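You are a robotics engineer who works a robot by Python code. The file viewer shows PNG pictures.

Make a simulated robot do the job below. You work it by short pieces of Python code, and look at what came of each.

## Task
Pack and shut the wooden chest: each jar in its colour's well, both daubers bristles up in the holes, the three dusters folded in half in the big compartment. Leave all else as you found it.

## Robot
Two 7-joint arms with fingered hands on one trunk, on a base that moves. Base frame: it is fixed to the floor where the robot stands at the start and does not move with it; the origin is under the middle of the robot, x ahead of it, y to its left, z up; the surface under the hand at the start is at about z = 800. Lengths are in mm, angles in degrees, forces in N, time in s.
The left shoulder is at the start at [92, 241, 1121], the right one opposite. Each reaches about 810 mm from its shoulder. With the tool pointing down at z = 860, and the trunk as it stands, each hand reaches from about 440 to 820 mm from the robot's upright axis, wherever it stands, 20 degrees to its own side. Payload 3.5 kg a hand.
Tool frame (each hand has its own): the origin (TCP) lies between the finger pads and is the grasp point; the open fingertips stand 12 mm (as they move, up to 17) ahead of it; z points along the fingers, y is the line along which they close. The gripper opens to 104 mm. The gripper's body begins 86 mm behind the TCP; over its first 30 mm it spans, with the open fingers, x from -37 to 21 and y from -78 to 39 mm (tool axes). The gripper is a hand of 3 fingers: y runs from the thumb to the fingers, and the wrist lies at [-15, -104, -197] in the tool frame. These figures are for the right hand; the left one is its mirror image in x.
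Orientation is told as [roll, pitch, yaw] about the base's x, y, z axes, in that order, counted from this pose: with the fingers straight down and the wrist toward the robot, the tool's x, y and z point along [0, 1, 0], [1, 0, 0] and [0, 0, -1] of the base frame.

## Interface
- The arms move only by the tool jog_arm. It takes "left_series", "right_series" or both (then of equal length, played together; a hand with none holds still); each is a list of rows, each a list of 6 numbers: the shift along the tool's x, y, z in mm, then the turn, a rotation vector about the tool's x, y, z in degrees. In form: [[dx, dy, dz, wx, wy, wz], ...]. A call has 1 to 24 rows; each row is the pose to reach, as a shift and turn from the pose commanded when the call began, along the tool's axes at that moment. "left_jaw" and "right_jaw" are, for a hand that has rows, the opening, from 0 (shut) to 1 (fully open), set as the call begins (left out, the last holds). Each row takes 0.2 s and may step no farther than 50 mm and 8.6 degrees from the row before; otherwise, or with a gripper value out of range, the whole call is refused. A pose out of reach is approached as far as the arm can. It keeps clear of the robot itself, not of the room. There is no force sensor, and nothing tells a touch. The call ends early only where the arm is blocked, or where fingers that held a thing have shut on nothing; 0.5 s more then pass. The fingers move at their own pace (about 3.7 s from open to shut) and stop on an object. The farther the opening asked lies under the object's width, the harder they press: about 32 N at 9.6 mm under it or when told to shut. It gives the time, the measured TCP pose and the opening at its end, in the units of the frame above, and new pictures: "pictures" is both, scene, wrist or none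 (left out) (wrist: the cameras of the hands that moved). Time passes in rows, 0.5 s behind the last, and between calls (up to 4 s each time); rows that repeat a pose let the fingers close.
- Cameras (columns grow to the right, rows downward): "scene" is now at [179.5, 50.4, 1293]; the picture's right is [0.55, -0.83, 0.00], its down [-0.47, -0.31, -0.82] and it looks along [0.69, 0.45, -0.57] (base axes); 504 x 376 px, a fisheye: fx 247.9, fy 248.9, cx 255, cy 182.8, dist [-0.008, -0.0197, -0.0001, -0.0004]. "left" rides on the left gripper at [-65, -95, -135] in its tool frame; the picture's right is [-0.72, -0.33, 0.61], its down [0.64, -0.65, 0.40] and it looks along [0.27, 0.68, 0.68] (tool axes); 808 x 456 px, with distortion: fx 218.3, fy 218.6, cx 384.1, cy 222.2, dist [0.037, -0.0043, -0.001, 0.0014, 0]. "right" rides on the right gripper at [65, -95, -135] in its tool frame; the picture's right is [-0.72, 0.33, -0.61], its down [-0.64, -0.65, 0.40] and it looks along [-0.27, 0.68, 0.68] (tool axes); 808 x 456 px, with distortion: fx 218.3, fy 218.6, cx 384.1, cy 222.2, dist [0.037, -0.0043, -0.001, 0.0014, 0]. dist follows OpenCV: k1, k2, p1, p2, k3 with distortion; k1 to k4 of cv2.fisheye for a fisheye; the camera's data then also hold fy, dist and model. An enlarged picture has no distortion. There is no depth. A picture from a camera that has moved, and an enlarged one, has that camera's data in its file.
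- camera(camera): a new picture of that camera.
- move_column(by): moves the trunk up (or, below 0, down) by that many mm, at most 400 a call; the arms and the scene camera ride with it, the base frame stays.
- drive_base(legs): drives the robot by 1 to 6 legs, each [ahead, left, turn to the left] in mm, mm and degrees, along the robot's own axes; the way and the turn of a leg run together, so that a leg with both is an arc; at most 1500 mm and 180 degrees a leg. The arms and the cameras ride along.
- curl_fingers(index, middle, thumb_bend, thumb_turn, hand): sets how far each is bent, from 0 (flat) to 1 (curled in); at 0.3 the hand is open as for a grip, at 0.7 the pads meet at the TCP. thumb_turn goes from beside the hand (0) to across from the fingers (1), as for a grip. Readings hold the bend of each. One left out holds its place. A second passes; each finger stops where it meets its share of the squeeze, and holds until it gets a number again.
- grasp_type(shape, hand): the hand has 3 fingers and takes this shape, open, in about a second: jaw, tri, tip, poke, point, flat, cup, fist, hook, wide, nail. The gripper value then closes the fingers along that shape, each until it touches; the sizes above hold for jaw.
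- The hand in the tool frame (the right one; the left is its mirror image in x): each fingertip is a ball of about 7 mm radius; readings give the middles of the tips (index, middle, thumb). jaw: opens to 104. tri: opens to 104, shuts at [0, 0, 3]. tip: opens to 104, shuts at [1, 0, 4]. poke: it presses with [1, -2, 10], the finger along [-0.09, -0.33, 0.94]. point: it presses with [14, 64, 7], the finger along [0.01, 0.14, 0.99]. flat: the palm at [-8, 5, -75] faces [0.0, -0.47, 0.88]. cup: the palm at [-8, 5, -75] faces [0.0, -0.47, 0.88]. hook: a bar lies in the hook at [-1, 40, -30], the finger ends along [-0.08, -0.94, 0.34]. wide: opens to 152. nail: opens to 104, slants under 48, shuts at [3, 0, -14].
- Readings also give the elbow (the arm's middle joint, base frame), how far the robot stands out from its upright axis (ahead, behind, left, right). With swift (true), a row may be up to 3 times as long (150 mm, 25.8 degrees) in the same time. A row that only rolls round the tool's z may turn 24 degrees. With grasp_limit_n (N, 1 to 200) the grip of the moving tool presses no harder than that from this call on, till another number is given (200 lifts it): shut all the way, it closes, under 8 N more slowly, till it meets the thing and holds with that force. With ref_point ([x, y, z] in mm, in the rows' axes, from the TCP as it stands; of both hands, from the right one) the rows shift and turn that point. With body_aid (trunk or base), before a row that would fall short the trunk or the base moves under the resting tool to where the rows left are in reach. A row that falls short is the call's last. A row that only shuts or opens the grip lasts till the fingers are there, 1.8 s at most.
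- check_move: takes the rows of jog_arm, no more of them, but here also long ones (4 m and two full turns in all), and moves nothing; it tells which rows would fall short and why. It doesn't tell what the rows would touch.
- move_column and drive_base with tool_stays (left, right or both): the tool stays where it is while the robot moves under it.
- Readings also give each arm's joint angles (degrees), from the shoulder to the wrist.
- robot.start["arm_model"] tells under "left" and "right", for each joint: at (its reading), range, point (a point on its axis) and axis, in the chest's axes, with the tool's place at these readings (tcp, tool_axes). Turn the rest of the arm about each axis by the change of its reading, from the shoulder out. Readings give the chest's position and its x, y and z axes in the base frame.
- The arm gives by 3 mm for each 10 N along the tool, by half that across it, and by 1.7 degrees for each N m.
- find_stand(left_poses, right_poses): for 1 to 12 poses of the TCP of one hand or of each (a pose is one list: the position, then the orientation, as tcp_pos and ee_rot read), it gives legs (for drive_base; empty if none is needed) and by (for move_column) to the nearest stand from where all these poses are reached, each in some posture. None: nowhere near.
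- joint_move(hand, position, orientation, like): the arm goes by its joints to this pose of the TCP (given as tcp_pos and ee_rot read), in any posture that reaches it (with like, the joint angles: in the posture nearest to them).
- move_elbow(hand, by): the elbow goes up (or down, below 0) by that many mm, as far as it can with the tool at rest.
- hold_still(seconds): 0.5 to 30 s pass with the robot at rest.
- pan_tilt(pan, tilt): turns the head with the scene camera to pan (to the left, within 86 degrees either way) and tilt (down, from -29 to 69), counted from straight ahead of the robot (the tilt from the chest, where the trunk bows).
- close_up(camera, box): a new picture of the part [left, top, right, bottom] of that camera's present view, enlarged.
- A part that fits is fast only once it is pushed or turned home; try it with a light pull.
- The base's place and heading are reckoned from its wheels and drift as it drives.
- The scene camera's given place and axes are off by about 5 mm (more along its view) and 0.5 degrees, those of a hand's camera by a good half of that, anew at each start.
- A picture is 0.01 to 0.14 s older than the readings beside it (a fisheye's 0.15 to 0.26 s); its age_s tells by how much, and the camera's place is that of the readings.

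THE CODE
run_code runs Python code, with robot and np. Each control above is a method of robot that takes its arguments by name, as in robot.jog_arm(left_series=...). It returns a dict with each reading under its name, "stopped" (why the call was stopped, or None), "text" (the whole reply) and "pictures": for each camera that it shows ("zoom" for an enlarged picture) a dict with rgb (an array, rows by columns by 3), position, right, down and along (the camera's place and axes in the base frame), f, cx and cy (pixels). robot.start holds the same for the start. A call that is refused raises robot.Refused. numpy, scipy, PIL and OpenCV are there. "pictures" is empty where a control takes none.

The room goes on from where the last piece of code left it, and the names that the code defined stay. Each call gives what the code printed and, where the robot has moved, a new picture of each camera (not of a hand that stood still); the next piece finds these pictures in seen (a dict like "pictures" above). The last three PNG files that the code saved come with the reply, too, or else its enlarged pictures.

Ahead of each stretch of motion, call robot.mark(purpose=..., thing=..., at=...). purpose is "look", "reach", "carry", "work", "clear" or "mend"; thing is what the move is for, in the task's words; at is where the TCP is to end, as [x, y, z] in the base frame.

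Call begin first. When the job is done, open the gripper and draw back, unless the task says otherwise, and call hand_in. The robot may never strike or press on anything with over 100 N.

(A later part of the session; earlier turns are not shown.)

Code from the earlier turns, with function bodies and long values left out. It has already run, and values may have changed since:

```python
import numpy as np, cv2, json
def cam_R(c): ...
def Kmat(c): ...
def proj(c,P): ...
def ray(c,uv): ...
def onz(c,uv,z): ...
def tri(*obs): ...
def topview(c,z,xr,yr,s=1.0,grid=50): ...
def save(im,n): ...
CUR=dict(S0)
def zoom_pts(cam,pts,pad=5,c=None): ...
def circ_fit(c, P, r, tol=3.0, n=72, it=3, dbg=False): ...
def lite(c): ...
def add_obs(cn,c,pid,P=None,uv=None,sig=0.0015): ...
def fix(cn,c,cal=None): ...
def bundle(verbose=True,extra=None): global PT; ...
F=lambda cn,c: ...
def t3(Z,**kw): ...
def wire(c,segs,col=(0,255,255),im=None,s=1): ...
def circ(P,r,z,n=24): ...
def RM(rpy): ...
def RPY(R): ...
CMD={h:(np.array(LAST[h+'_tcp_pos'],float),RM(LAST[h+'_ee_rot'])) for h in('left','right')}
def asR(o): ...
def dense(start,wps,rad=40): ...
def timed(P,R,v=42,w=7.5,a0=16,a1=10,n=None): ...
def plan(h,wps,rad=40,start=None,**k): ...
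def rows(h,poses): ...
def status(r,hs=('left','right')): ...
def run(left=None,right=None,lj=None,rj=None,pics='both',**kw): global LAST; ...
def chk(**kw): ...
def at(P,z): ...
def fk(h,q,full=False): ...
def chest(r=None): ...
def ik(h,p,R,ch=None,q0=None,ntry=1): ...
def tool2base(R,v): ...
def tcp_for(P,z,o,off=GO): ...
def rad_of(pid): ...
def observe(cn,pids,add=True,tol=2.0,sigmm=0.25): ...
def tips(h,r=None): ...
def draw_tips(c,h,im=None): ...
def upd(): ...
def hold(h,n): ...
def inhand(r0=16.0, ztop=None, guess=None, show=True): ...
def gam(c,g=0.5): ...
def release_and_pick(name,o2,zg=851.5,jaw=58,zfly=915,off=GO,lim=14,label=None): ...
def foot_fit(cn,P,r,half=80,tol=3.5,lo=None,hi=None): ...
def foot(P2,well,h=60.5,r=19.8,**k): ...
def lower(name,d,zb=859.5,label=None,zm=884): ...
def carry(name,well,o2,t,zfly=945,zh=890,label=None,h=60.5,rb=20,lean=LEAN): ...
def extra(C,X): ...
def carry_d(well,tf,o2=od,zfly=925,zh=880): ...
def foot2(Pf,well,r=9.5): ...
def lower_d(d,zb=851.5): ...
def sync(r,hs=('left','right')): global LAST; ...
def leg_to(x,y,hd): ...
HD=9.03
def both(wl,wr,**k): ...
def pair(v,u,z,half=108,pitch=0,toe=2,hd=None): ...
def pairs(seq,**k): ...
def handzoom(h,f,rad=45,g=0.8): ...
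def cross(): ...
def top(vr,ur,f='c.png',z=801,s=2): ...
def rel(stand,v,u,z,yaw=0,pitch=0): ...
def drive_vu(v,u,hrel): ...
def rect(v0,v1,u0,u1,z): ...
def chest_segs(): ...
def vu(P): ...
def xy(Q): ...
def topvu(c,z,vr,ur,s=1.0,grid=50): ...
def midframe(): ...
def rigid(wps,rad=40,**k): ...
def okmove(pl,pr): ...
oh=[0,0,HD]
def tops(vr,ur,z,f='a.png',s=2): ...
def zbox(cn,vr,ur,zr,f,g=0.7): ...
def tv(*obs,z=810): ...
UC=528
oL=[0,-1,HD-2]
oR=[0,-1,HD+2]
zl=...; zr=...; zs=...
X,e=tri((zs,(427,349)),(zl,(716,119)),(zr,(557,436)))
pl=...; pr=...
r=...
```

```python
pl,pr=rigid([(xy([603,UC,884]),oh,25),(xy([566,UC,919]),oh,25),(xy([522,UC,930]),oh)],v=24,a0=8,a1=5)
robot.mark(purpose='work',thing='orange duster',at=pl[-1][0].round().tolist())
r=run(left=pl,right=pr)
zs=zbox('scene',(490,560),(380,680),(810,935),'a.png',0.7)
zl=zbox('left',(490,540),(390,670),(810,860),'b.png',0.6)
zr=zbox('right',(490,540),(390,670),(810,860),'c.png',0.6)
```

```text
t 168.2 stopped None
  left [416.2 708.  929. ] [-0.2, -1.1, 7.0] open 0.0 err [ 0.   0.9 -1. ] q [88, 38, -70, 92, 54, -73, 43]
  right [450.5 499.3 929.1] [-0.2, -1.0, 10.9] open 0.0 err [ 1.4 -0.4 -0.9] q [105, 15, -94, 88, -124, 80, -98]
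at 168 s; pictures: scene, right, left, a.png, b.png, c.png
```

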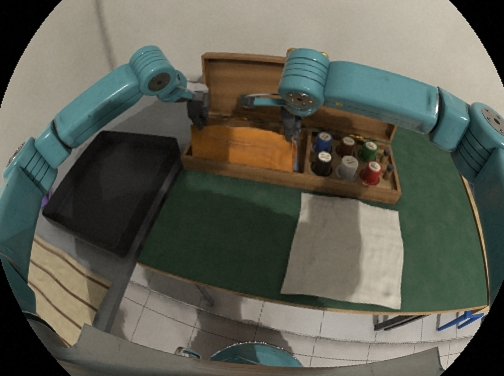

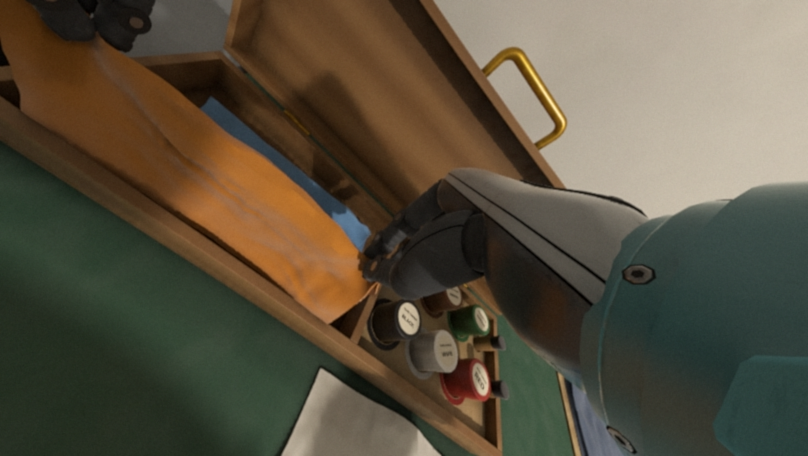

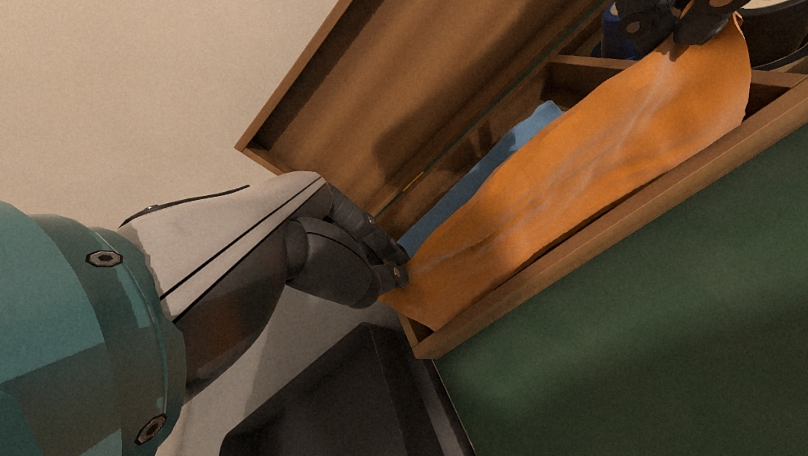

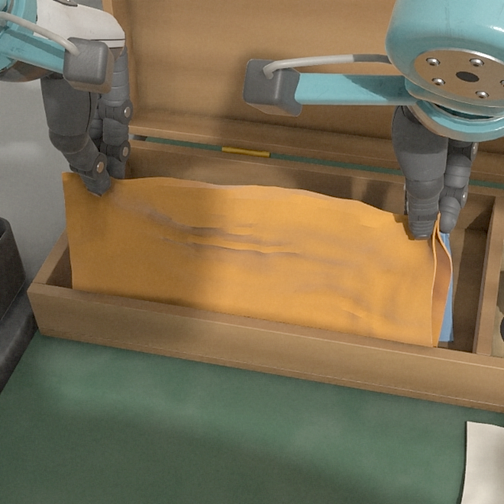

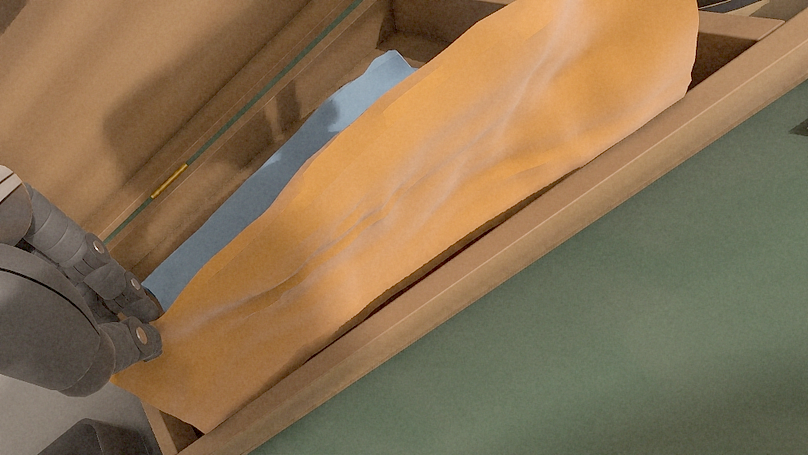

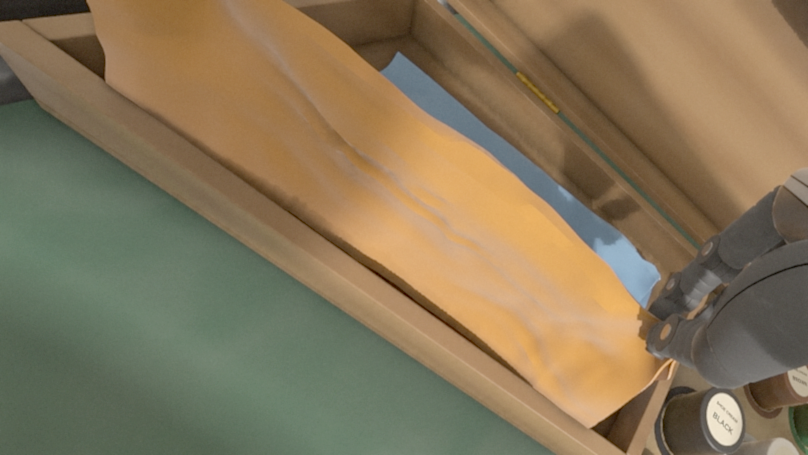

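```python
pl,pr=rigid([(xy([529,UC,912]),oh,8),(xy([560,UC,896]),oh,18),(xy([590,UC,868]),oh,18),(xy([608,UC,834]),oh)],v=20,a0=6,a1=4)
robot.mark(purpose='carry',thing='orange duster',at=pl[-1][0].round().tolist())
r=run(left=pl,right=pr)
top((470,700),(340,720),z=815); tops((470,700),(340,720),815)
```

```text
t 170.8 stopped None
  left [500.7 721.4 833.1] [-0.2, -1.0, 7.0] open 0.0 err [-0.4  0.8 -0.9] q [83, 22, -71, 57, 52, -56, 28]
  right [535.2 512.8 833. ] [-0.2, -1.0, 10.9] open 0.0 err [ 1.1 -0.4 -1. ] q [95, 6, -98, 56, -127, 61, -111]
at 171 s; pictures: scene, right, left, c.png, a.png
```

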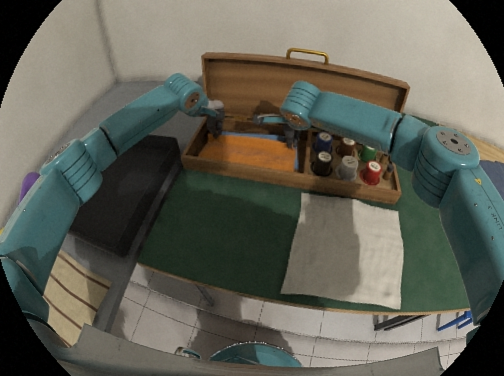

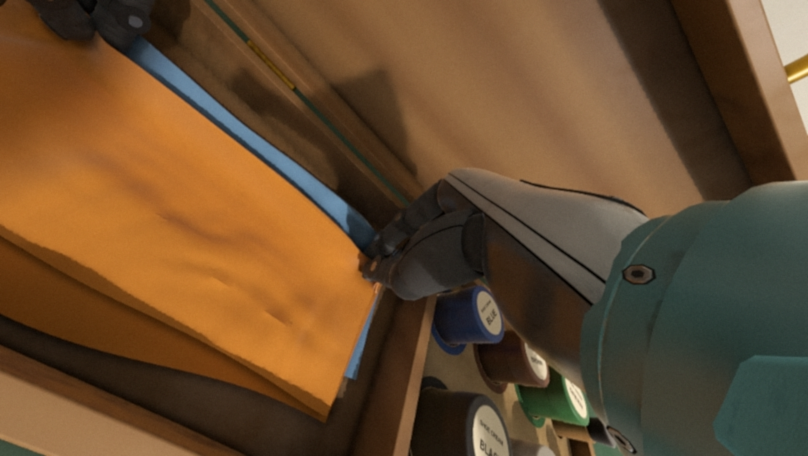

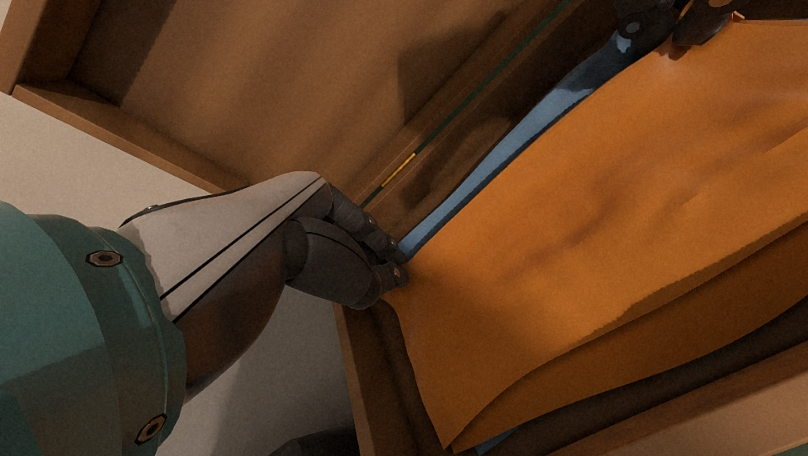

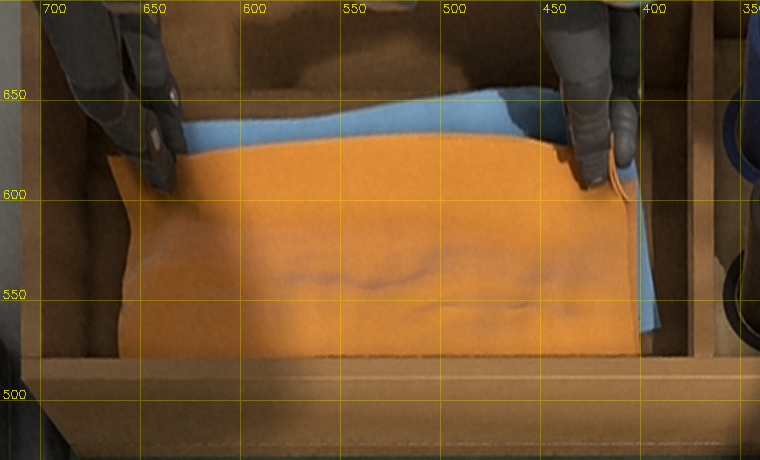

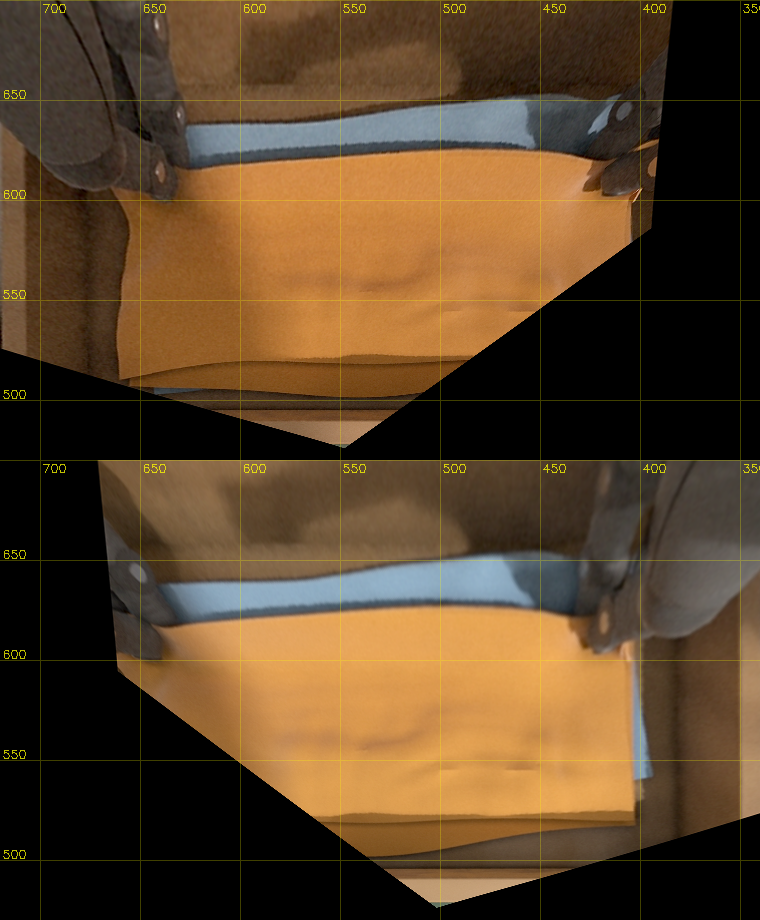

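```python
m=vu(midframe()[0])
pl,pr=rigid([(xy([m[0],m[1],872]),oh,20),(xy([555,515,915]),oh)],v=22,a0=5,a1=10)
pl=hold('left',5)+pl; pr=hold('right',5)+pr
robot.mark(purpose='clear',thing='orange duster',at=pl[-1][0].round().tolist())
r=run(left=pl,right=pr,lj=25,rj=25)
top((190,500),(80,410),z=801,s=2); tops((470,700),(340,720),815)
oL=[0,-1,HD-2]; oR=[0,-1,HD+2]
wl=[(xy([430,480,915]),oL,50),(xy([341,349,870]),oL,30),(xy([341,349,807.5]),oL)]
wr=[(xy([425,268,915]),oR,50),(xy([331,137,870]),oR,30),(xy([331,137,807.5]),oR)]
pl,pr=both(wl,wr,v=38,a0=12,a1=3.5); print(len(pl)); okmove(pl,pr)
chk(left=wl[:0]+[(w[0],w[1]) for w in wl]+[(xy([341,349,930]),oL),(xy([400,450,975]),oL),(xy([420,634,975]),oL)],right=[(w[0],w[1]) for w in wr]+[(xy([331,137,930]),oR),(xy([400,238,975]),oR),(xy([420,422,975]),oR)])
for h,w in(('left',wl),('right',wr)):
    for z_ in(807.5,950):
        q,e,m_,j,el=ik(h,at(w[-1][0],z_),w[-1][1]); print(h,z_,q.round(),round(e,1),round(m_),j,vu(el))
```

```text
t 174.5 stopped None
  left [450.7 700.6 914.7] [-0.2, -1.1, 7.0] open 27.0 err [-0.1  1.2 -0.3] q [88, 32, -71, 82, 53, -70, 40]
  right [485.5 491.4 913.8] [-0.2, -1.1, 10.8] open 26.2 err [ 1.7 -0.6 -1.2] q [103, 16, -94, 81, -125, 76, -103]
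18
right hand would fall short: row 10, 11, 12, 13, 14, 15, 16, 17, 18 (row 10: joint 4 at its end (1 is at the shoulder); short by 18.0 mm and 0.0 degrees; the last pose is in reach with the trunk moved by 50.0 mm; with body_aid the robot looks for a place from which the rows are in reach)

right hand would fall short: row 2, 3, 4, 5 (row 2: joint 4 at its end (1 is at the shoulder); short by 74.0 mm and 0.0 degrees; another posture of the arm reaches the last pose; with body_aid the robot looks for a place from which the rows are in reach)
left fingertips at the last pose, as now bent (base frame): [[336.0, 690.0, 971.0], [333.0, 707.0, 971.0], [294.0, 691.0, 971.0]]
right fingertips at the last pose, as now bent (base frame): [[368.0, 492.0, 970.0], [370.0, 475.0, 970.0], [329.0, 479.0, 971.0]]
left 807.5 [  95.   -1. -108.  109.   41.  -86.  109.] 0.0 22 1 [ 272.5  634.  1080.4]
left 950 [ 122.    0. -101.  113.   67.  -82.  108.] 0.0 23 1 [ 259.   636.5 1219.9]
right 807.5 [  24.   77.  -42.  144. -157.   72. -105.] 10.3 0 3 [ 114.1 -133.6 1041.5]
right 950 [  42.   69.  -14.  144. -118.   99. -121.] 35.9 0 3 [ 155.4 -117.3 1036.8]
at 175 s; pictures: scene, right, left, c.png, a.png
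```

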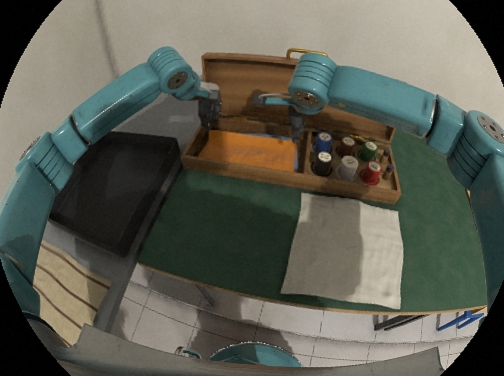

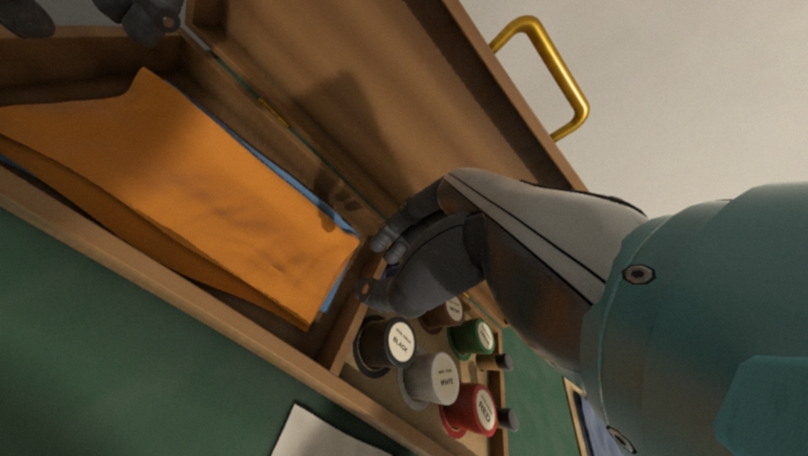

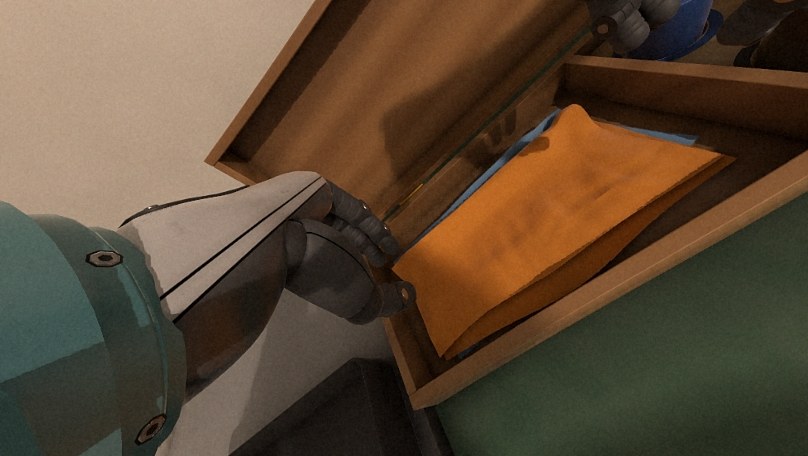

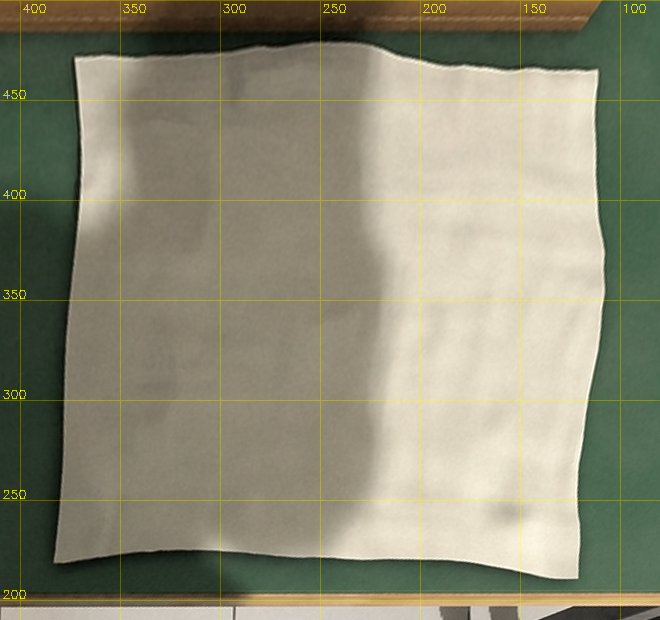

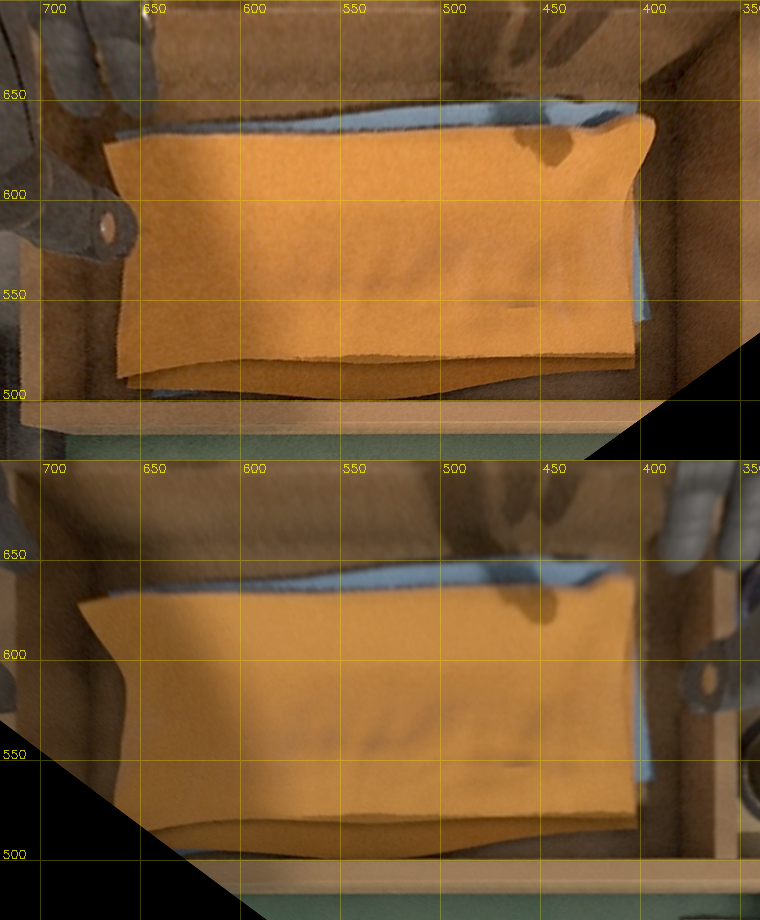

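```python
robot.mark(purpose='reach',thing='grey duster',at=xy([566,391,915]).round().tolist())
r=drive_vu(-118,298,-6)
top((190,520),(80,410),z=801,s=2)
z=fix('scene',zoom_pts('scene',[xy([a,b,850]) for a in(480,680) for b in(110,700)],pad=2)); save(wire(z,chest_segs()),'a.png')
```

```text
leg [-33.33736598158986, -73.28526253512536, -13.570000000000002]
t 176.0 stopped None
  left [492.5 478.1 914.5] [-0.2, -1.1, -6.2] open 27.0 err [0. 0. 0.] q [88, 32, -71, 82, 53, -70, 40]
  right [478.9 266.8 913.9] [-0.2, -1.0, -2.3] open 26.2 err [0. 0. 0.] q [103, 16, -94, 81, -125, 76, -103]
[-164.5, 279.1, 3.5] [-118.7  301.5    0. ] [730.0, 240.0, 450.0, 360.0]
at 176 s; pictures: scene, right, left, c.png, a.png
```

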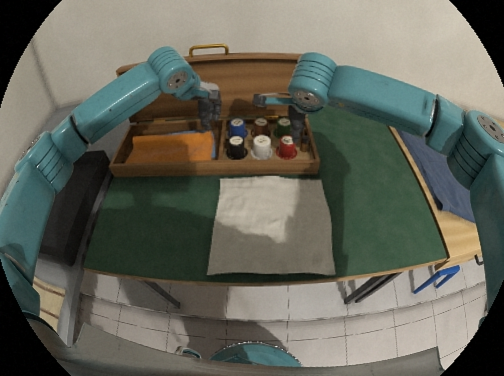

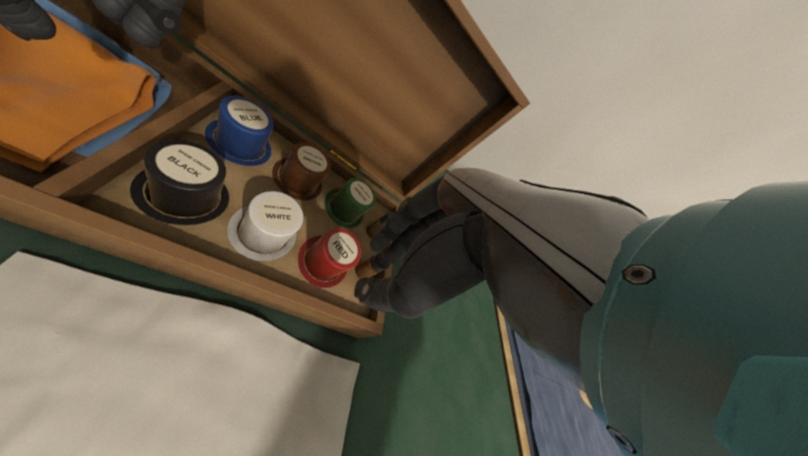

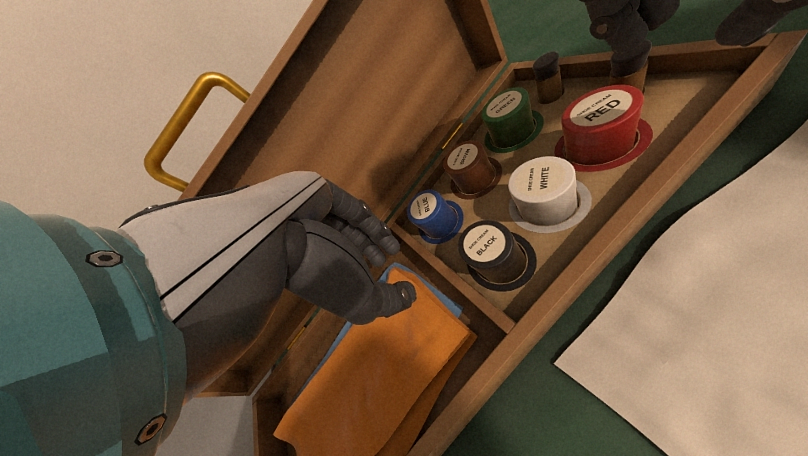

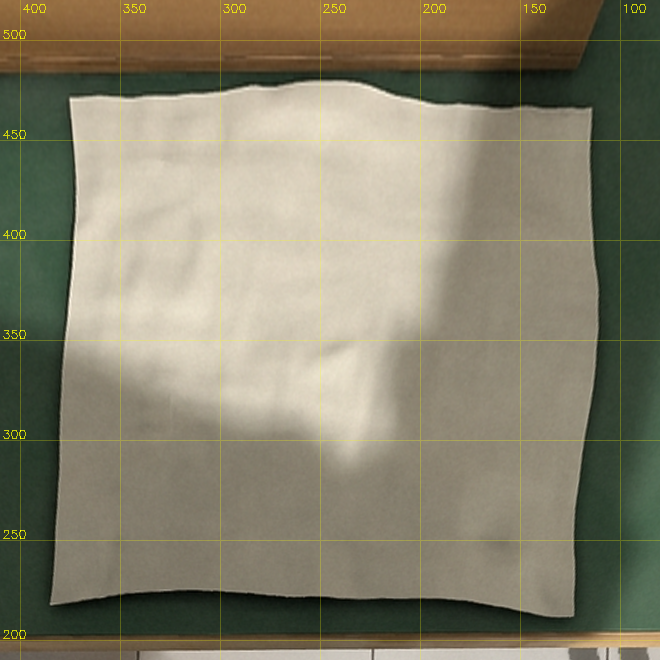

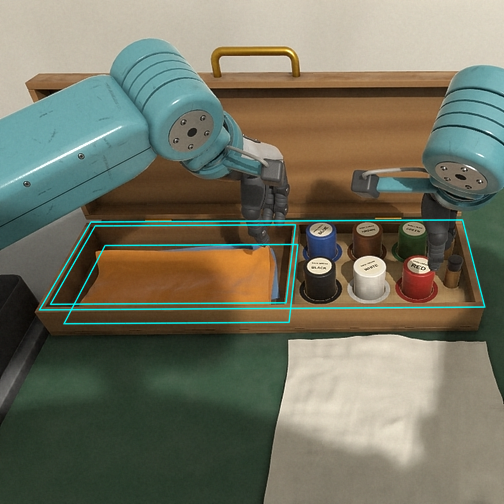

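```python
wl=[(xy([430,370,912]),oL,40),(xy([340,350,862]),oL,25),(xy([340,350,807.5]),oL)]
wr=[(xy([420,162,912]),oR,40),(xy([332,140,862]),oR,25),(xy([332,140,807.5]),oR)]
pl,pr=both(wl,wr,v=34,a0=12,a1=3.5); print(len(pl))
if okmove(pl,pr):
    robot.mark(purpose='reach',thing='grey duster',at=pl[-1][0].round().tolist())
    r=run(left=pl,right=pr,lj=68,rj=68,pics=None)
    print(r['left_fingertips'],r['right_fingertips'])
    if not r['stopped']:
        robot.mark(purpose='work',thing='grey duster',at=CMD['left'][0].round().tolist())
        r=run(left=hold('left',1),right=hold('right',1),lj=28,rj=28)
        print(r['left_fingertips'],r['right_fingertips'])
        cross(); top((190,520),(80,410))
```

```text
15
every row is in reach

t 179.5 stopped None
  left [281.1 398.3 811.9] [-0.1, -1.0, 7.1] open 65.4 err [ 0.2 -0.7  4.4] q [71, 33, -84, 127, 25, -98, 90]
  right [305.8 190.9 812.4] [-0.2, -0.8, 11.0] open 67.8 err [-0.1  0.5  4.9] q [91, 41, -104, 128, -148, 77, -89]
[[-6.0, 40.8, 3.5], [11.2, 40.1, 3.9], [0.0, -41.9, 3.5]] [[6.4, 41.1, 3.2], [-11.0, 40.9, 3.5], [-1.6, -43.0, 3.2]]
t 181.0 stopped None
  left [281.3 399.1 809.2] [-0.1, -1.2, 7.1] open 20.5 err [0.4 0.1 1.7] q [71, 33, -84, 127, 24, -98, 90]
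  right [305.8 191.6 810.2] [-0.2, -1.0, 11.1] open 19.4 err [-0.1  1.2  2.7] q [90, 40, -104, 128, -149, 77, -89]
[[-7.0, 2.6, -0.3], [10.8, 9.6, 0.1], [-2.2, -8.6, -1.3]] [[4.1, 3.0, -0.1], [-11.1, 10.5, -0.5], [-0.2, -11.9, 0.0]]
at 181 s; pictures: scene, right, left, a.png, b.png, c.png
```

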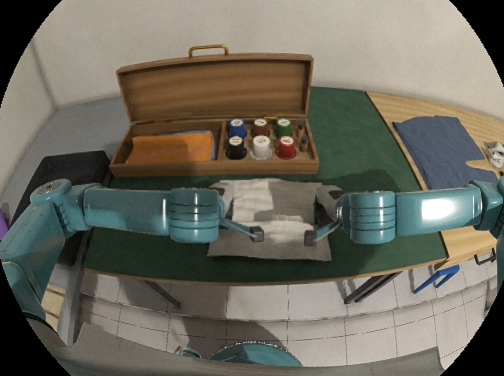

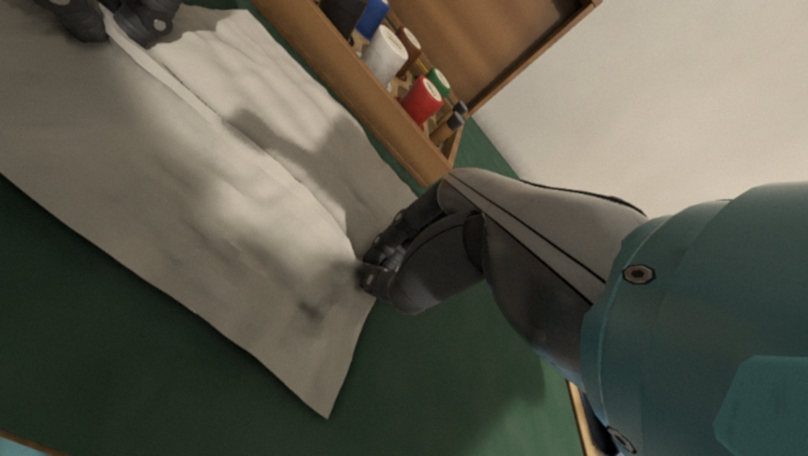

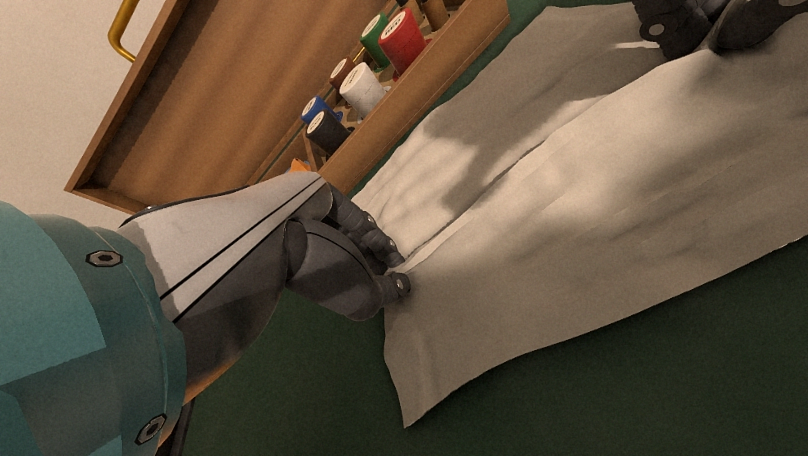

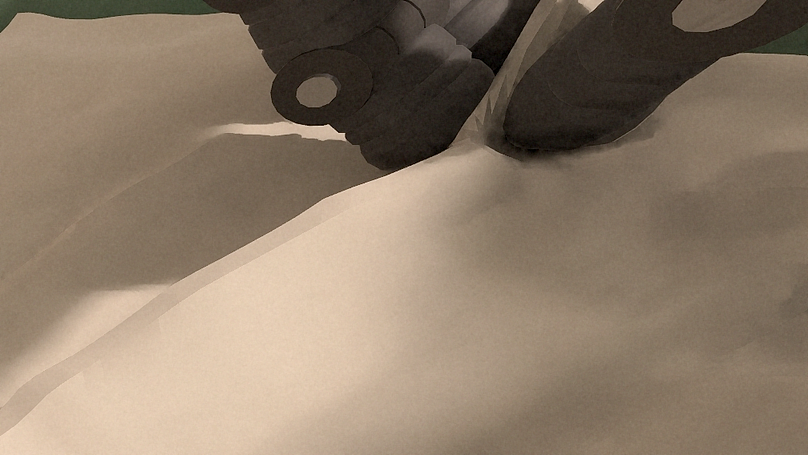

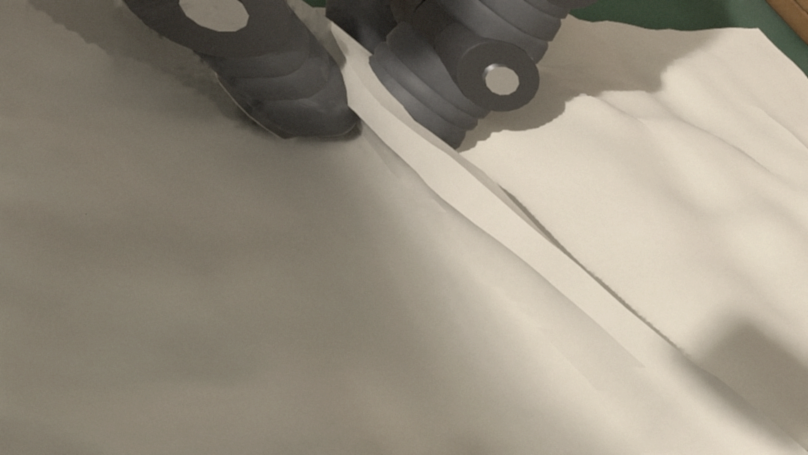

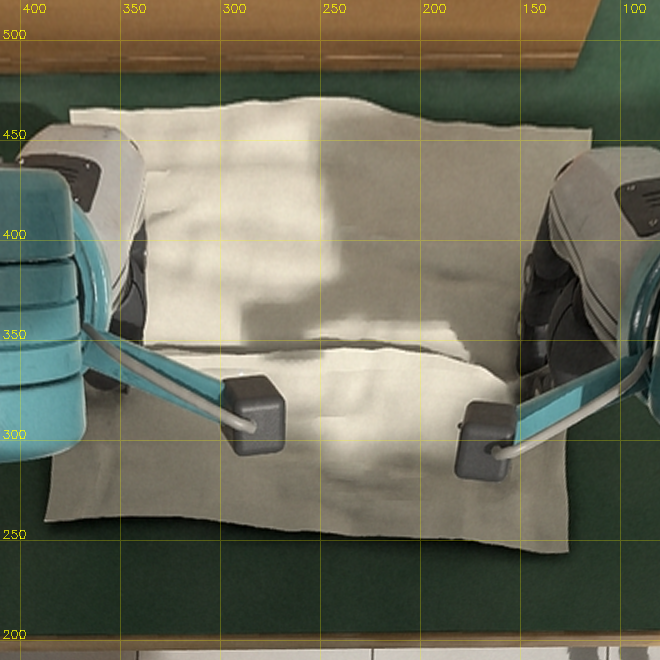

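```python
pl=[(at(CMD['left'][0],810.5),CMD['left'][1])]*5; pr=[(at(CMD['right'][0],811),CMD['right'][1])]*5
r=run(left=pl,right=pr,lj=0,rj=0,pics=None)
print(r['left_fingertips'],r['right_fingertips'])
if r['stopped']: sync(r)
pl,pr=both([(xy([342,350,850]),oL)],[(xy([336,139.5,850]),oR)],v=16,a0=5,a1=7)
robot.mark(purpose='work',thing='grey duster',at=pl[-1][0].round().tolist())
r=run(left=pl,right=pr)
print(r['left_fingertips'],r['right_fingertips'])
cross(); top((190,520),(80,410))
```

```text
t 183.0 stopped None
  left [281.2 397.9 813. ] [-0.2, -1.3, 7.0] open 0.0 err [ 0.3 -1.1  2.5] q [71, 33, -84, 127, 25, -98, 90]
  right [306.1 190.9 812.8] [-0.2, -1.1, 11.1] open 0.0 err [0.2 0.5 1.8] q [91, 41, -104, 128, -148, 77, -89]
[[-5.7, 0.1, 3.4], [11.0, -2.0, 1.1], [0.2, -9.7, 1.5]] [[6.1, 1.4, 3.9], [-10.4, -0.2, 1.7], [0.8, -13.1, 1.3]]
t 184.3 stopped None
  left [282.6 398.8 850. ] [0.0, -1.1, 7.0] open 0.0 err [-0.2 -0.5  0. ] q [76, 33, -81, 130, 31, -102, 90]
  right [310.3 190.9 850.1] [-0.2, -1.0, 11.0] open 0.0 err [0.4 0.4 0.1] q [96, 42, -100, 130, -141, 79, -91]
[[-6.2, 0.4, 3.4], [11.0, -2.0, 1.1], [0.0, -8.6, 2.6]] [[6.1, 1.4, 3.9], [-10.0, -0.4, 3.8], [0.8, -13.1, 1.3]]
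at 184 s; pictures: scene, right, left, a.png, b.png, c.png
```

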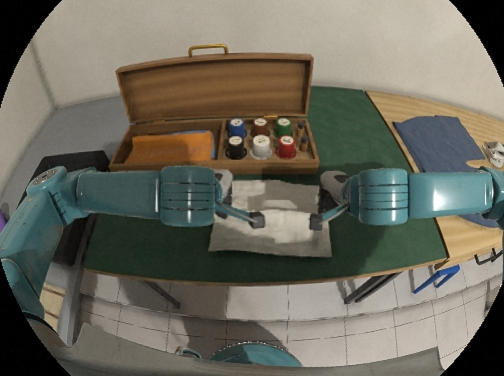

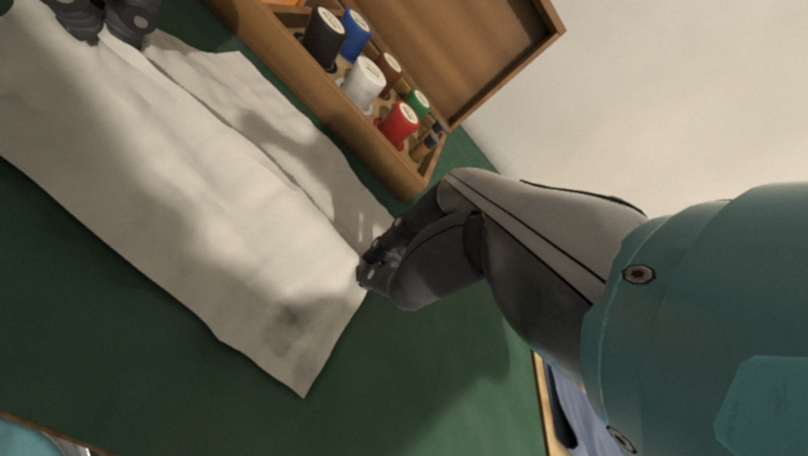

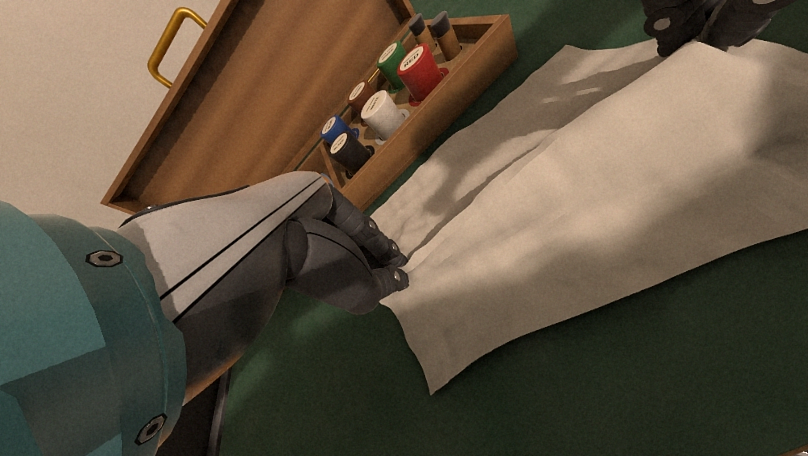

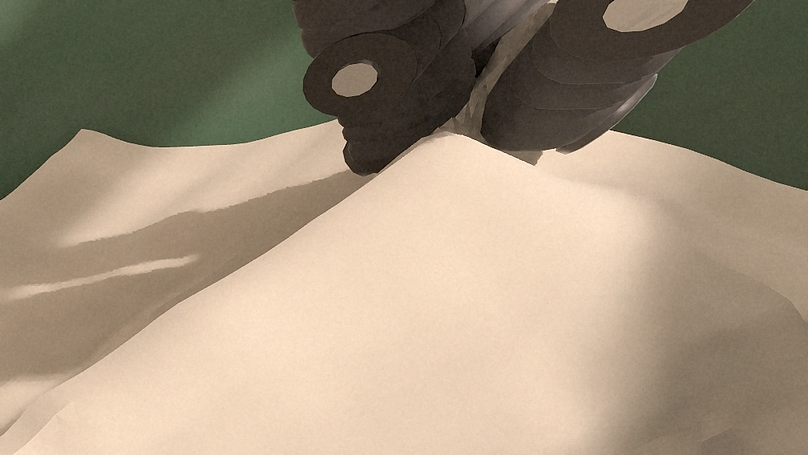

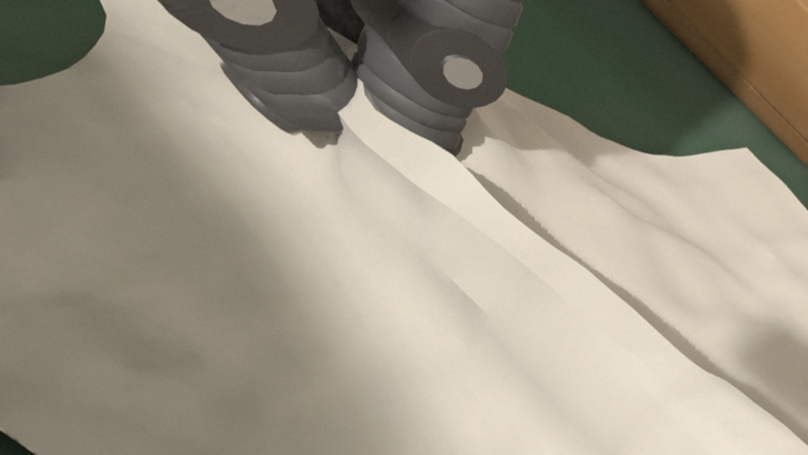

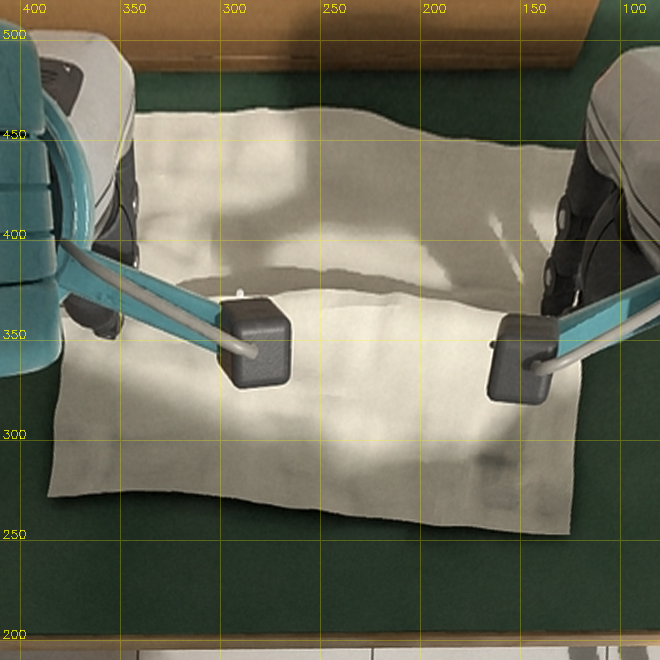

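```python
pl,pr=rigid([(xy([345,250,930]),oh,30),(xy([365,270,985]),[0,0,HD-1])],v=26,a0=8,a1=7)
if okmove(pl,pr):
    robot.mark(purpose='work',thing='grey duster',at=pl[-1][0].round().tolist())
    r=run(left=pl,right=pr,pics=None)
    print(r['left_fingertips'],r['right_fingertips'])
    if not r['stopped']:
        robot.mark(purpose='carry',thing='grey duster',at=xy([390,570,985]).round().tolist())
        r=drive_vu(-82,380,8)
        print(vu(CMD['left'][0]),vu(CMD['right'][0]))
        z=fix('scene',zoom_pts('scene',[xy([a,b,850]) for a in(380,680) for b in(300,700)],pad=2)); save(wire(z,chest_segs()),'a.png')
        z=fix('right',zoom_pts('right',[xy([a,b,850]) for a in(480,680) for b in(300,700)],pad=2,c=fix('right',CUR['right']))); save(wire(gam(z,.8),chest_segs()),'b.png')
```

```text
every row is in reach

t 186.7 stopped None
  left [303.6 427.5 985.1] [-0.2, -1.0, 7.7] open 0.0 err [ 0.2 -0.7  0.1] q [99, 37, -74, 129, 58, -103, 87]
  right [333.  219.7 985.3] [-0.1, -1.1, 11.8] open 0.0 err [0.2 0.  0.3] q [112, 36, -89, 124, -117, 84, -99]
[[-6.2, 0.4, 3.4], [11.0, -2.0, 1.1], [0.0, -8.6, 2.6]] [[6.1, 1.4, 3.9], [-10.0, -0.4, 3.8], [1.3, -11.6, 1.7]]
leg [38.48313905971435, 78.20903615471624, 13.530000000000001]
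t 188.7 stopped None
  left [281.3 615.8 985.1] [-0.2, -1.0, 21.0] open 0.0 err [0. 0. 0.] q [99, 37, -74, 129, 58, -103, 87]
  right [357.4 420.3 984.9] [-0.1, -1.1, 25.1] open 0.0 err [0. 0. 0.] q [112, 36, -89, 124, -117, 84, -99]
[-139.1, 361.4, 16.7] [-80.7 378.8   0. ] [540.0, 240.0, 470.0, 450.0]
[374.5 564.  985.1] [418.9 359.  984.9]
at 189 s; pictures: scene, right, left, a.png, b.png
```

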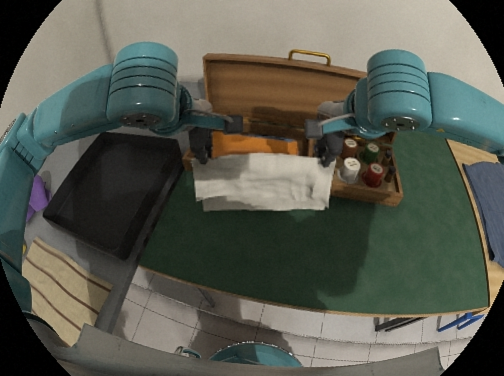

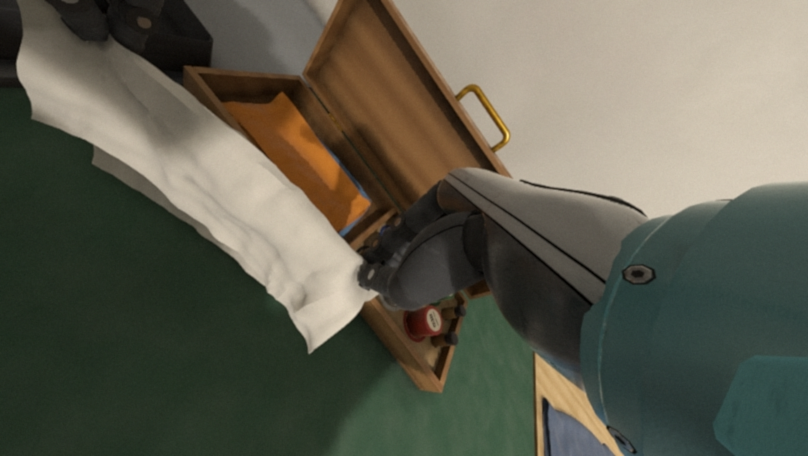

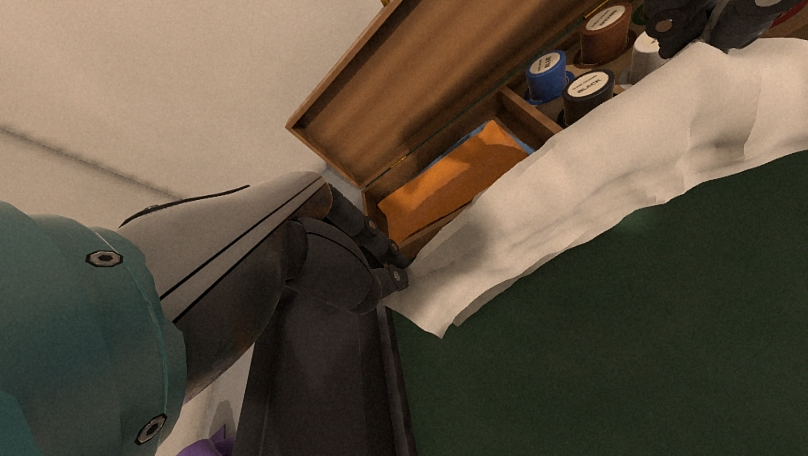

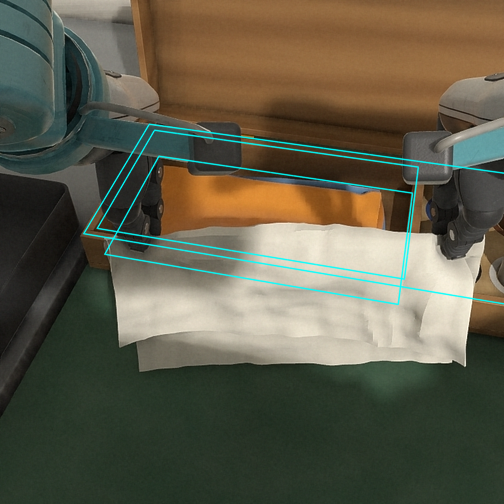

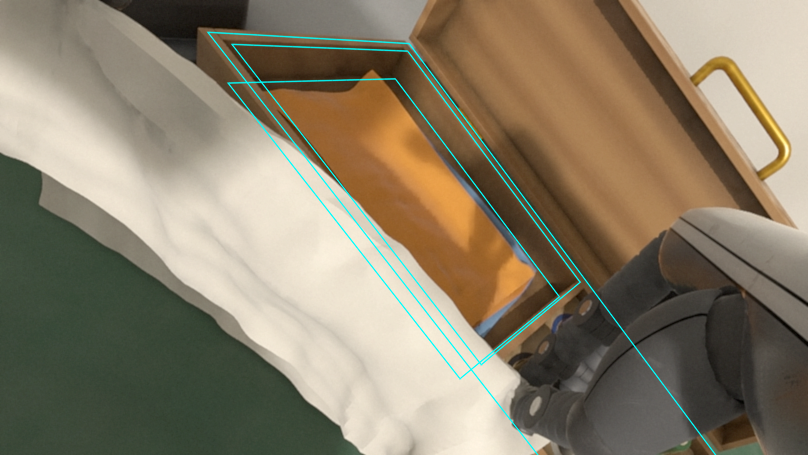

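```python
zs=fix('scene',zoom_pts('scene',[xy([a,b,850]) for a in(380,680) for b in(300,700)],pad=2)); cl=fix('left',CUR['left']); cr=fix('right',CUR['right'])
for nm,ob_ in[('nearL',[(zs,(119,347)),(cl,(441,338)),(cr,(32,119))]),('farL',[(zs,(140,371)),(cl,(457,326)),(cr,(93,163))]),('nearR',[(zs,(466,366)),(cr,(309,353))])]:
    X,e=tri(*ob_); print(nm,vu(X),e,[round(float(np.linalg.norm(X-CMD[h][0]))) for h in('left','right')])
save(np.vstack([topvu(gam(fix('right',CUR['right']),0.7),843,(470,700),(340,720),2,20),topvu(gam(zs,0.8),843,(470,700),(340,720),2,20)]),'a.png')
```

```text
nearL [334.9 581.4 894.4] [0.1, 0.3, 0.1] [100, 254]
farL [352.2 582.  836.7] [0.8, 0.6, 0.4] [151, 276]
nearR [367.6 331.2 904.3] [0.6, 0.6] [247, 100]
at 190 s; pictures: a.png
```

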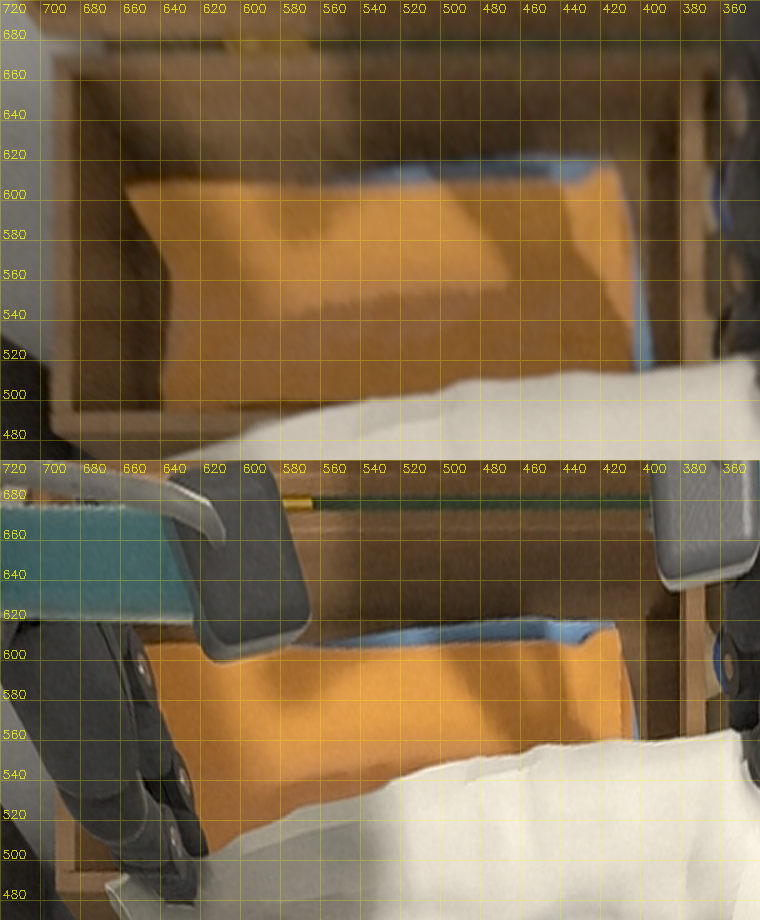

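```python
UC=531
pl,pr=rigid([(xy([455,UC,1003]),oh,35),(xy([524,UC,1001]),oh,14),(xy([528,UC,968]),oh,10),(xy([543,UC,935]),oh,10),(xy([552,UC,912]),oh)],v=22,a0=8,a1=2.5)
print(len(pl)); print([np.round(vu((a[0]+b[0])/2)).astype(int).tolist() for a,b in zip(pl,pr)])
if okmove(pl,pr):
    robot.mark(purpose='carry',thing='grey duster',at=pl[-1][0].round().tolist())
    r=run(left=pl,right=pr)
    zs=zbox('scene',(490,600),(380,690),(810,920),'a.png',0.8)
    zl=zbox('left',(490,560),(390,670),(810,860),'b.png',0.7)
    zr=zbox('right',(490,560),(390,670),(810,860),'c.png',0.7)
```

```text
17
[[400, 465, 986], [407, 474, 988], [420, 489, 992], [433, 505, 996], [449, 520, 1000], [469, 528, 1002], [490, 531, 1002], [512, 531, 1001], [526, 531, 988], [528, 531, 969], [534, 531, 954], [540, 531, 942], [544, 531, 931], [548, 531, 923], [550, 531, 917], [551, 531, 914], [552, 531, 912]]
every row is in reach

t 193.3 stopped None
  left [445.6 714.4 912.7] [-0.1, -1.0, 9.0] open 0.0 err [ 0.2 -0.3  0.6] q [91, 34, -77, 84, 55, -68, 45]
  right [478.5 507.7 911.9] [0.0, -1.0, 12.9] open 0.0 err [0.2 0.2 0. ] q [103, 15, -95, 82, -125, 75, -102]
at 194 s; pictures: scene, right, left, a.png, b.png, c.png
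```

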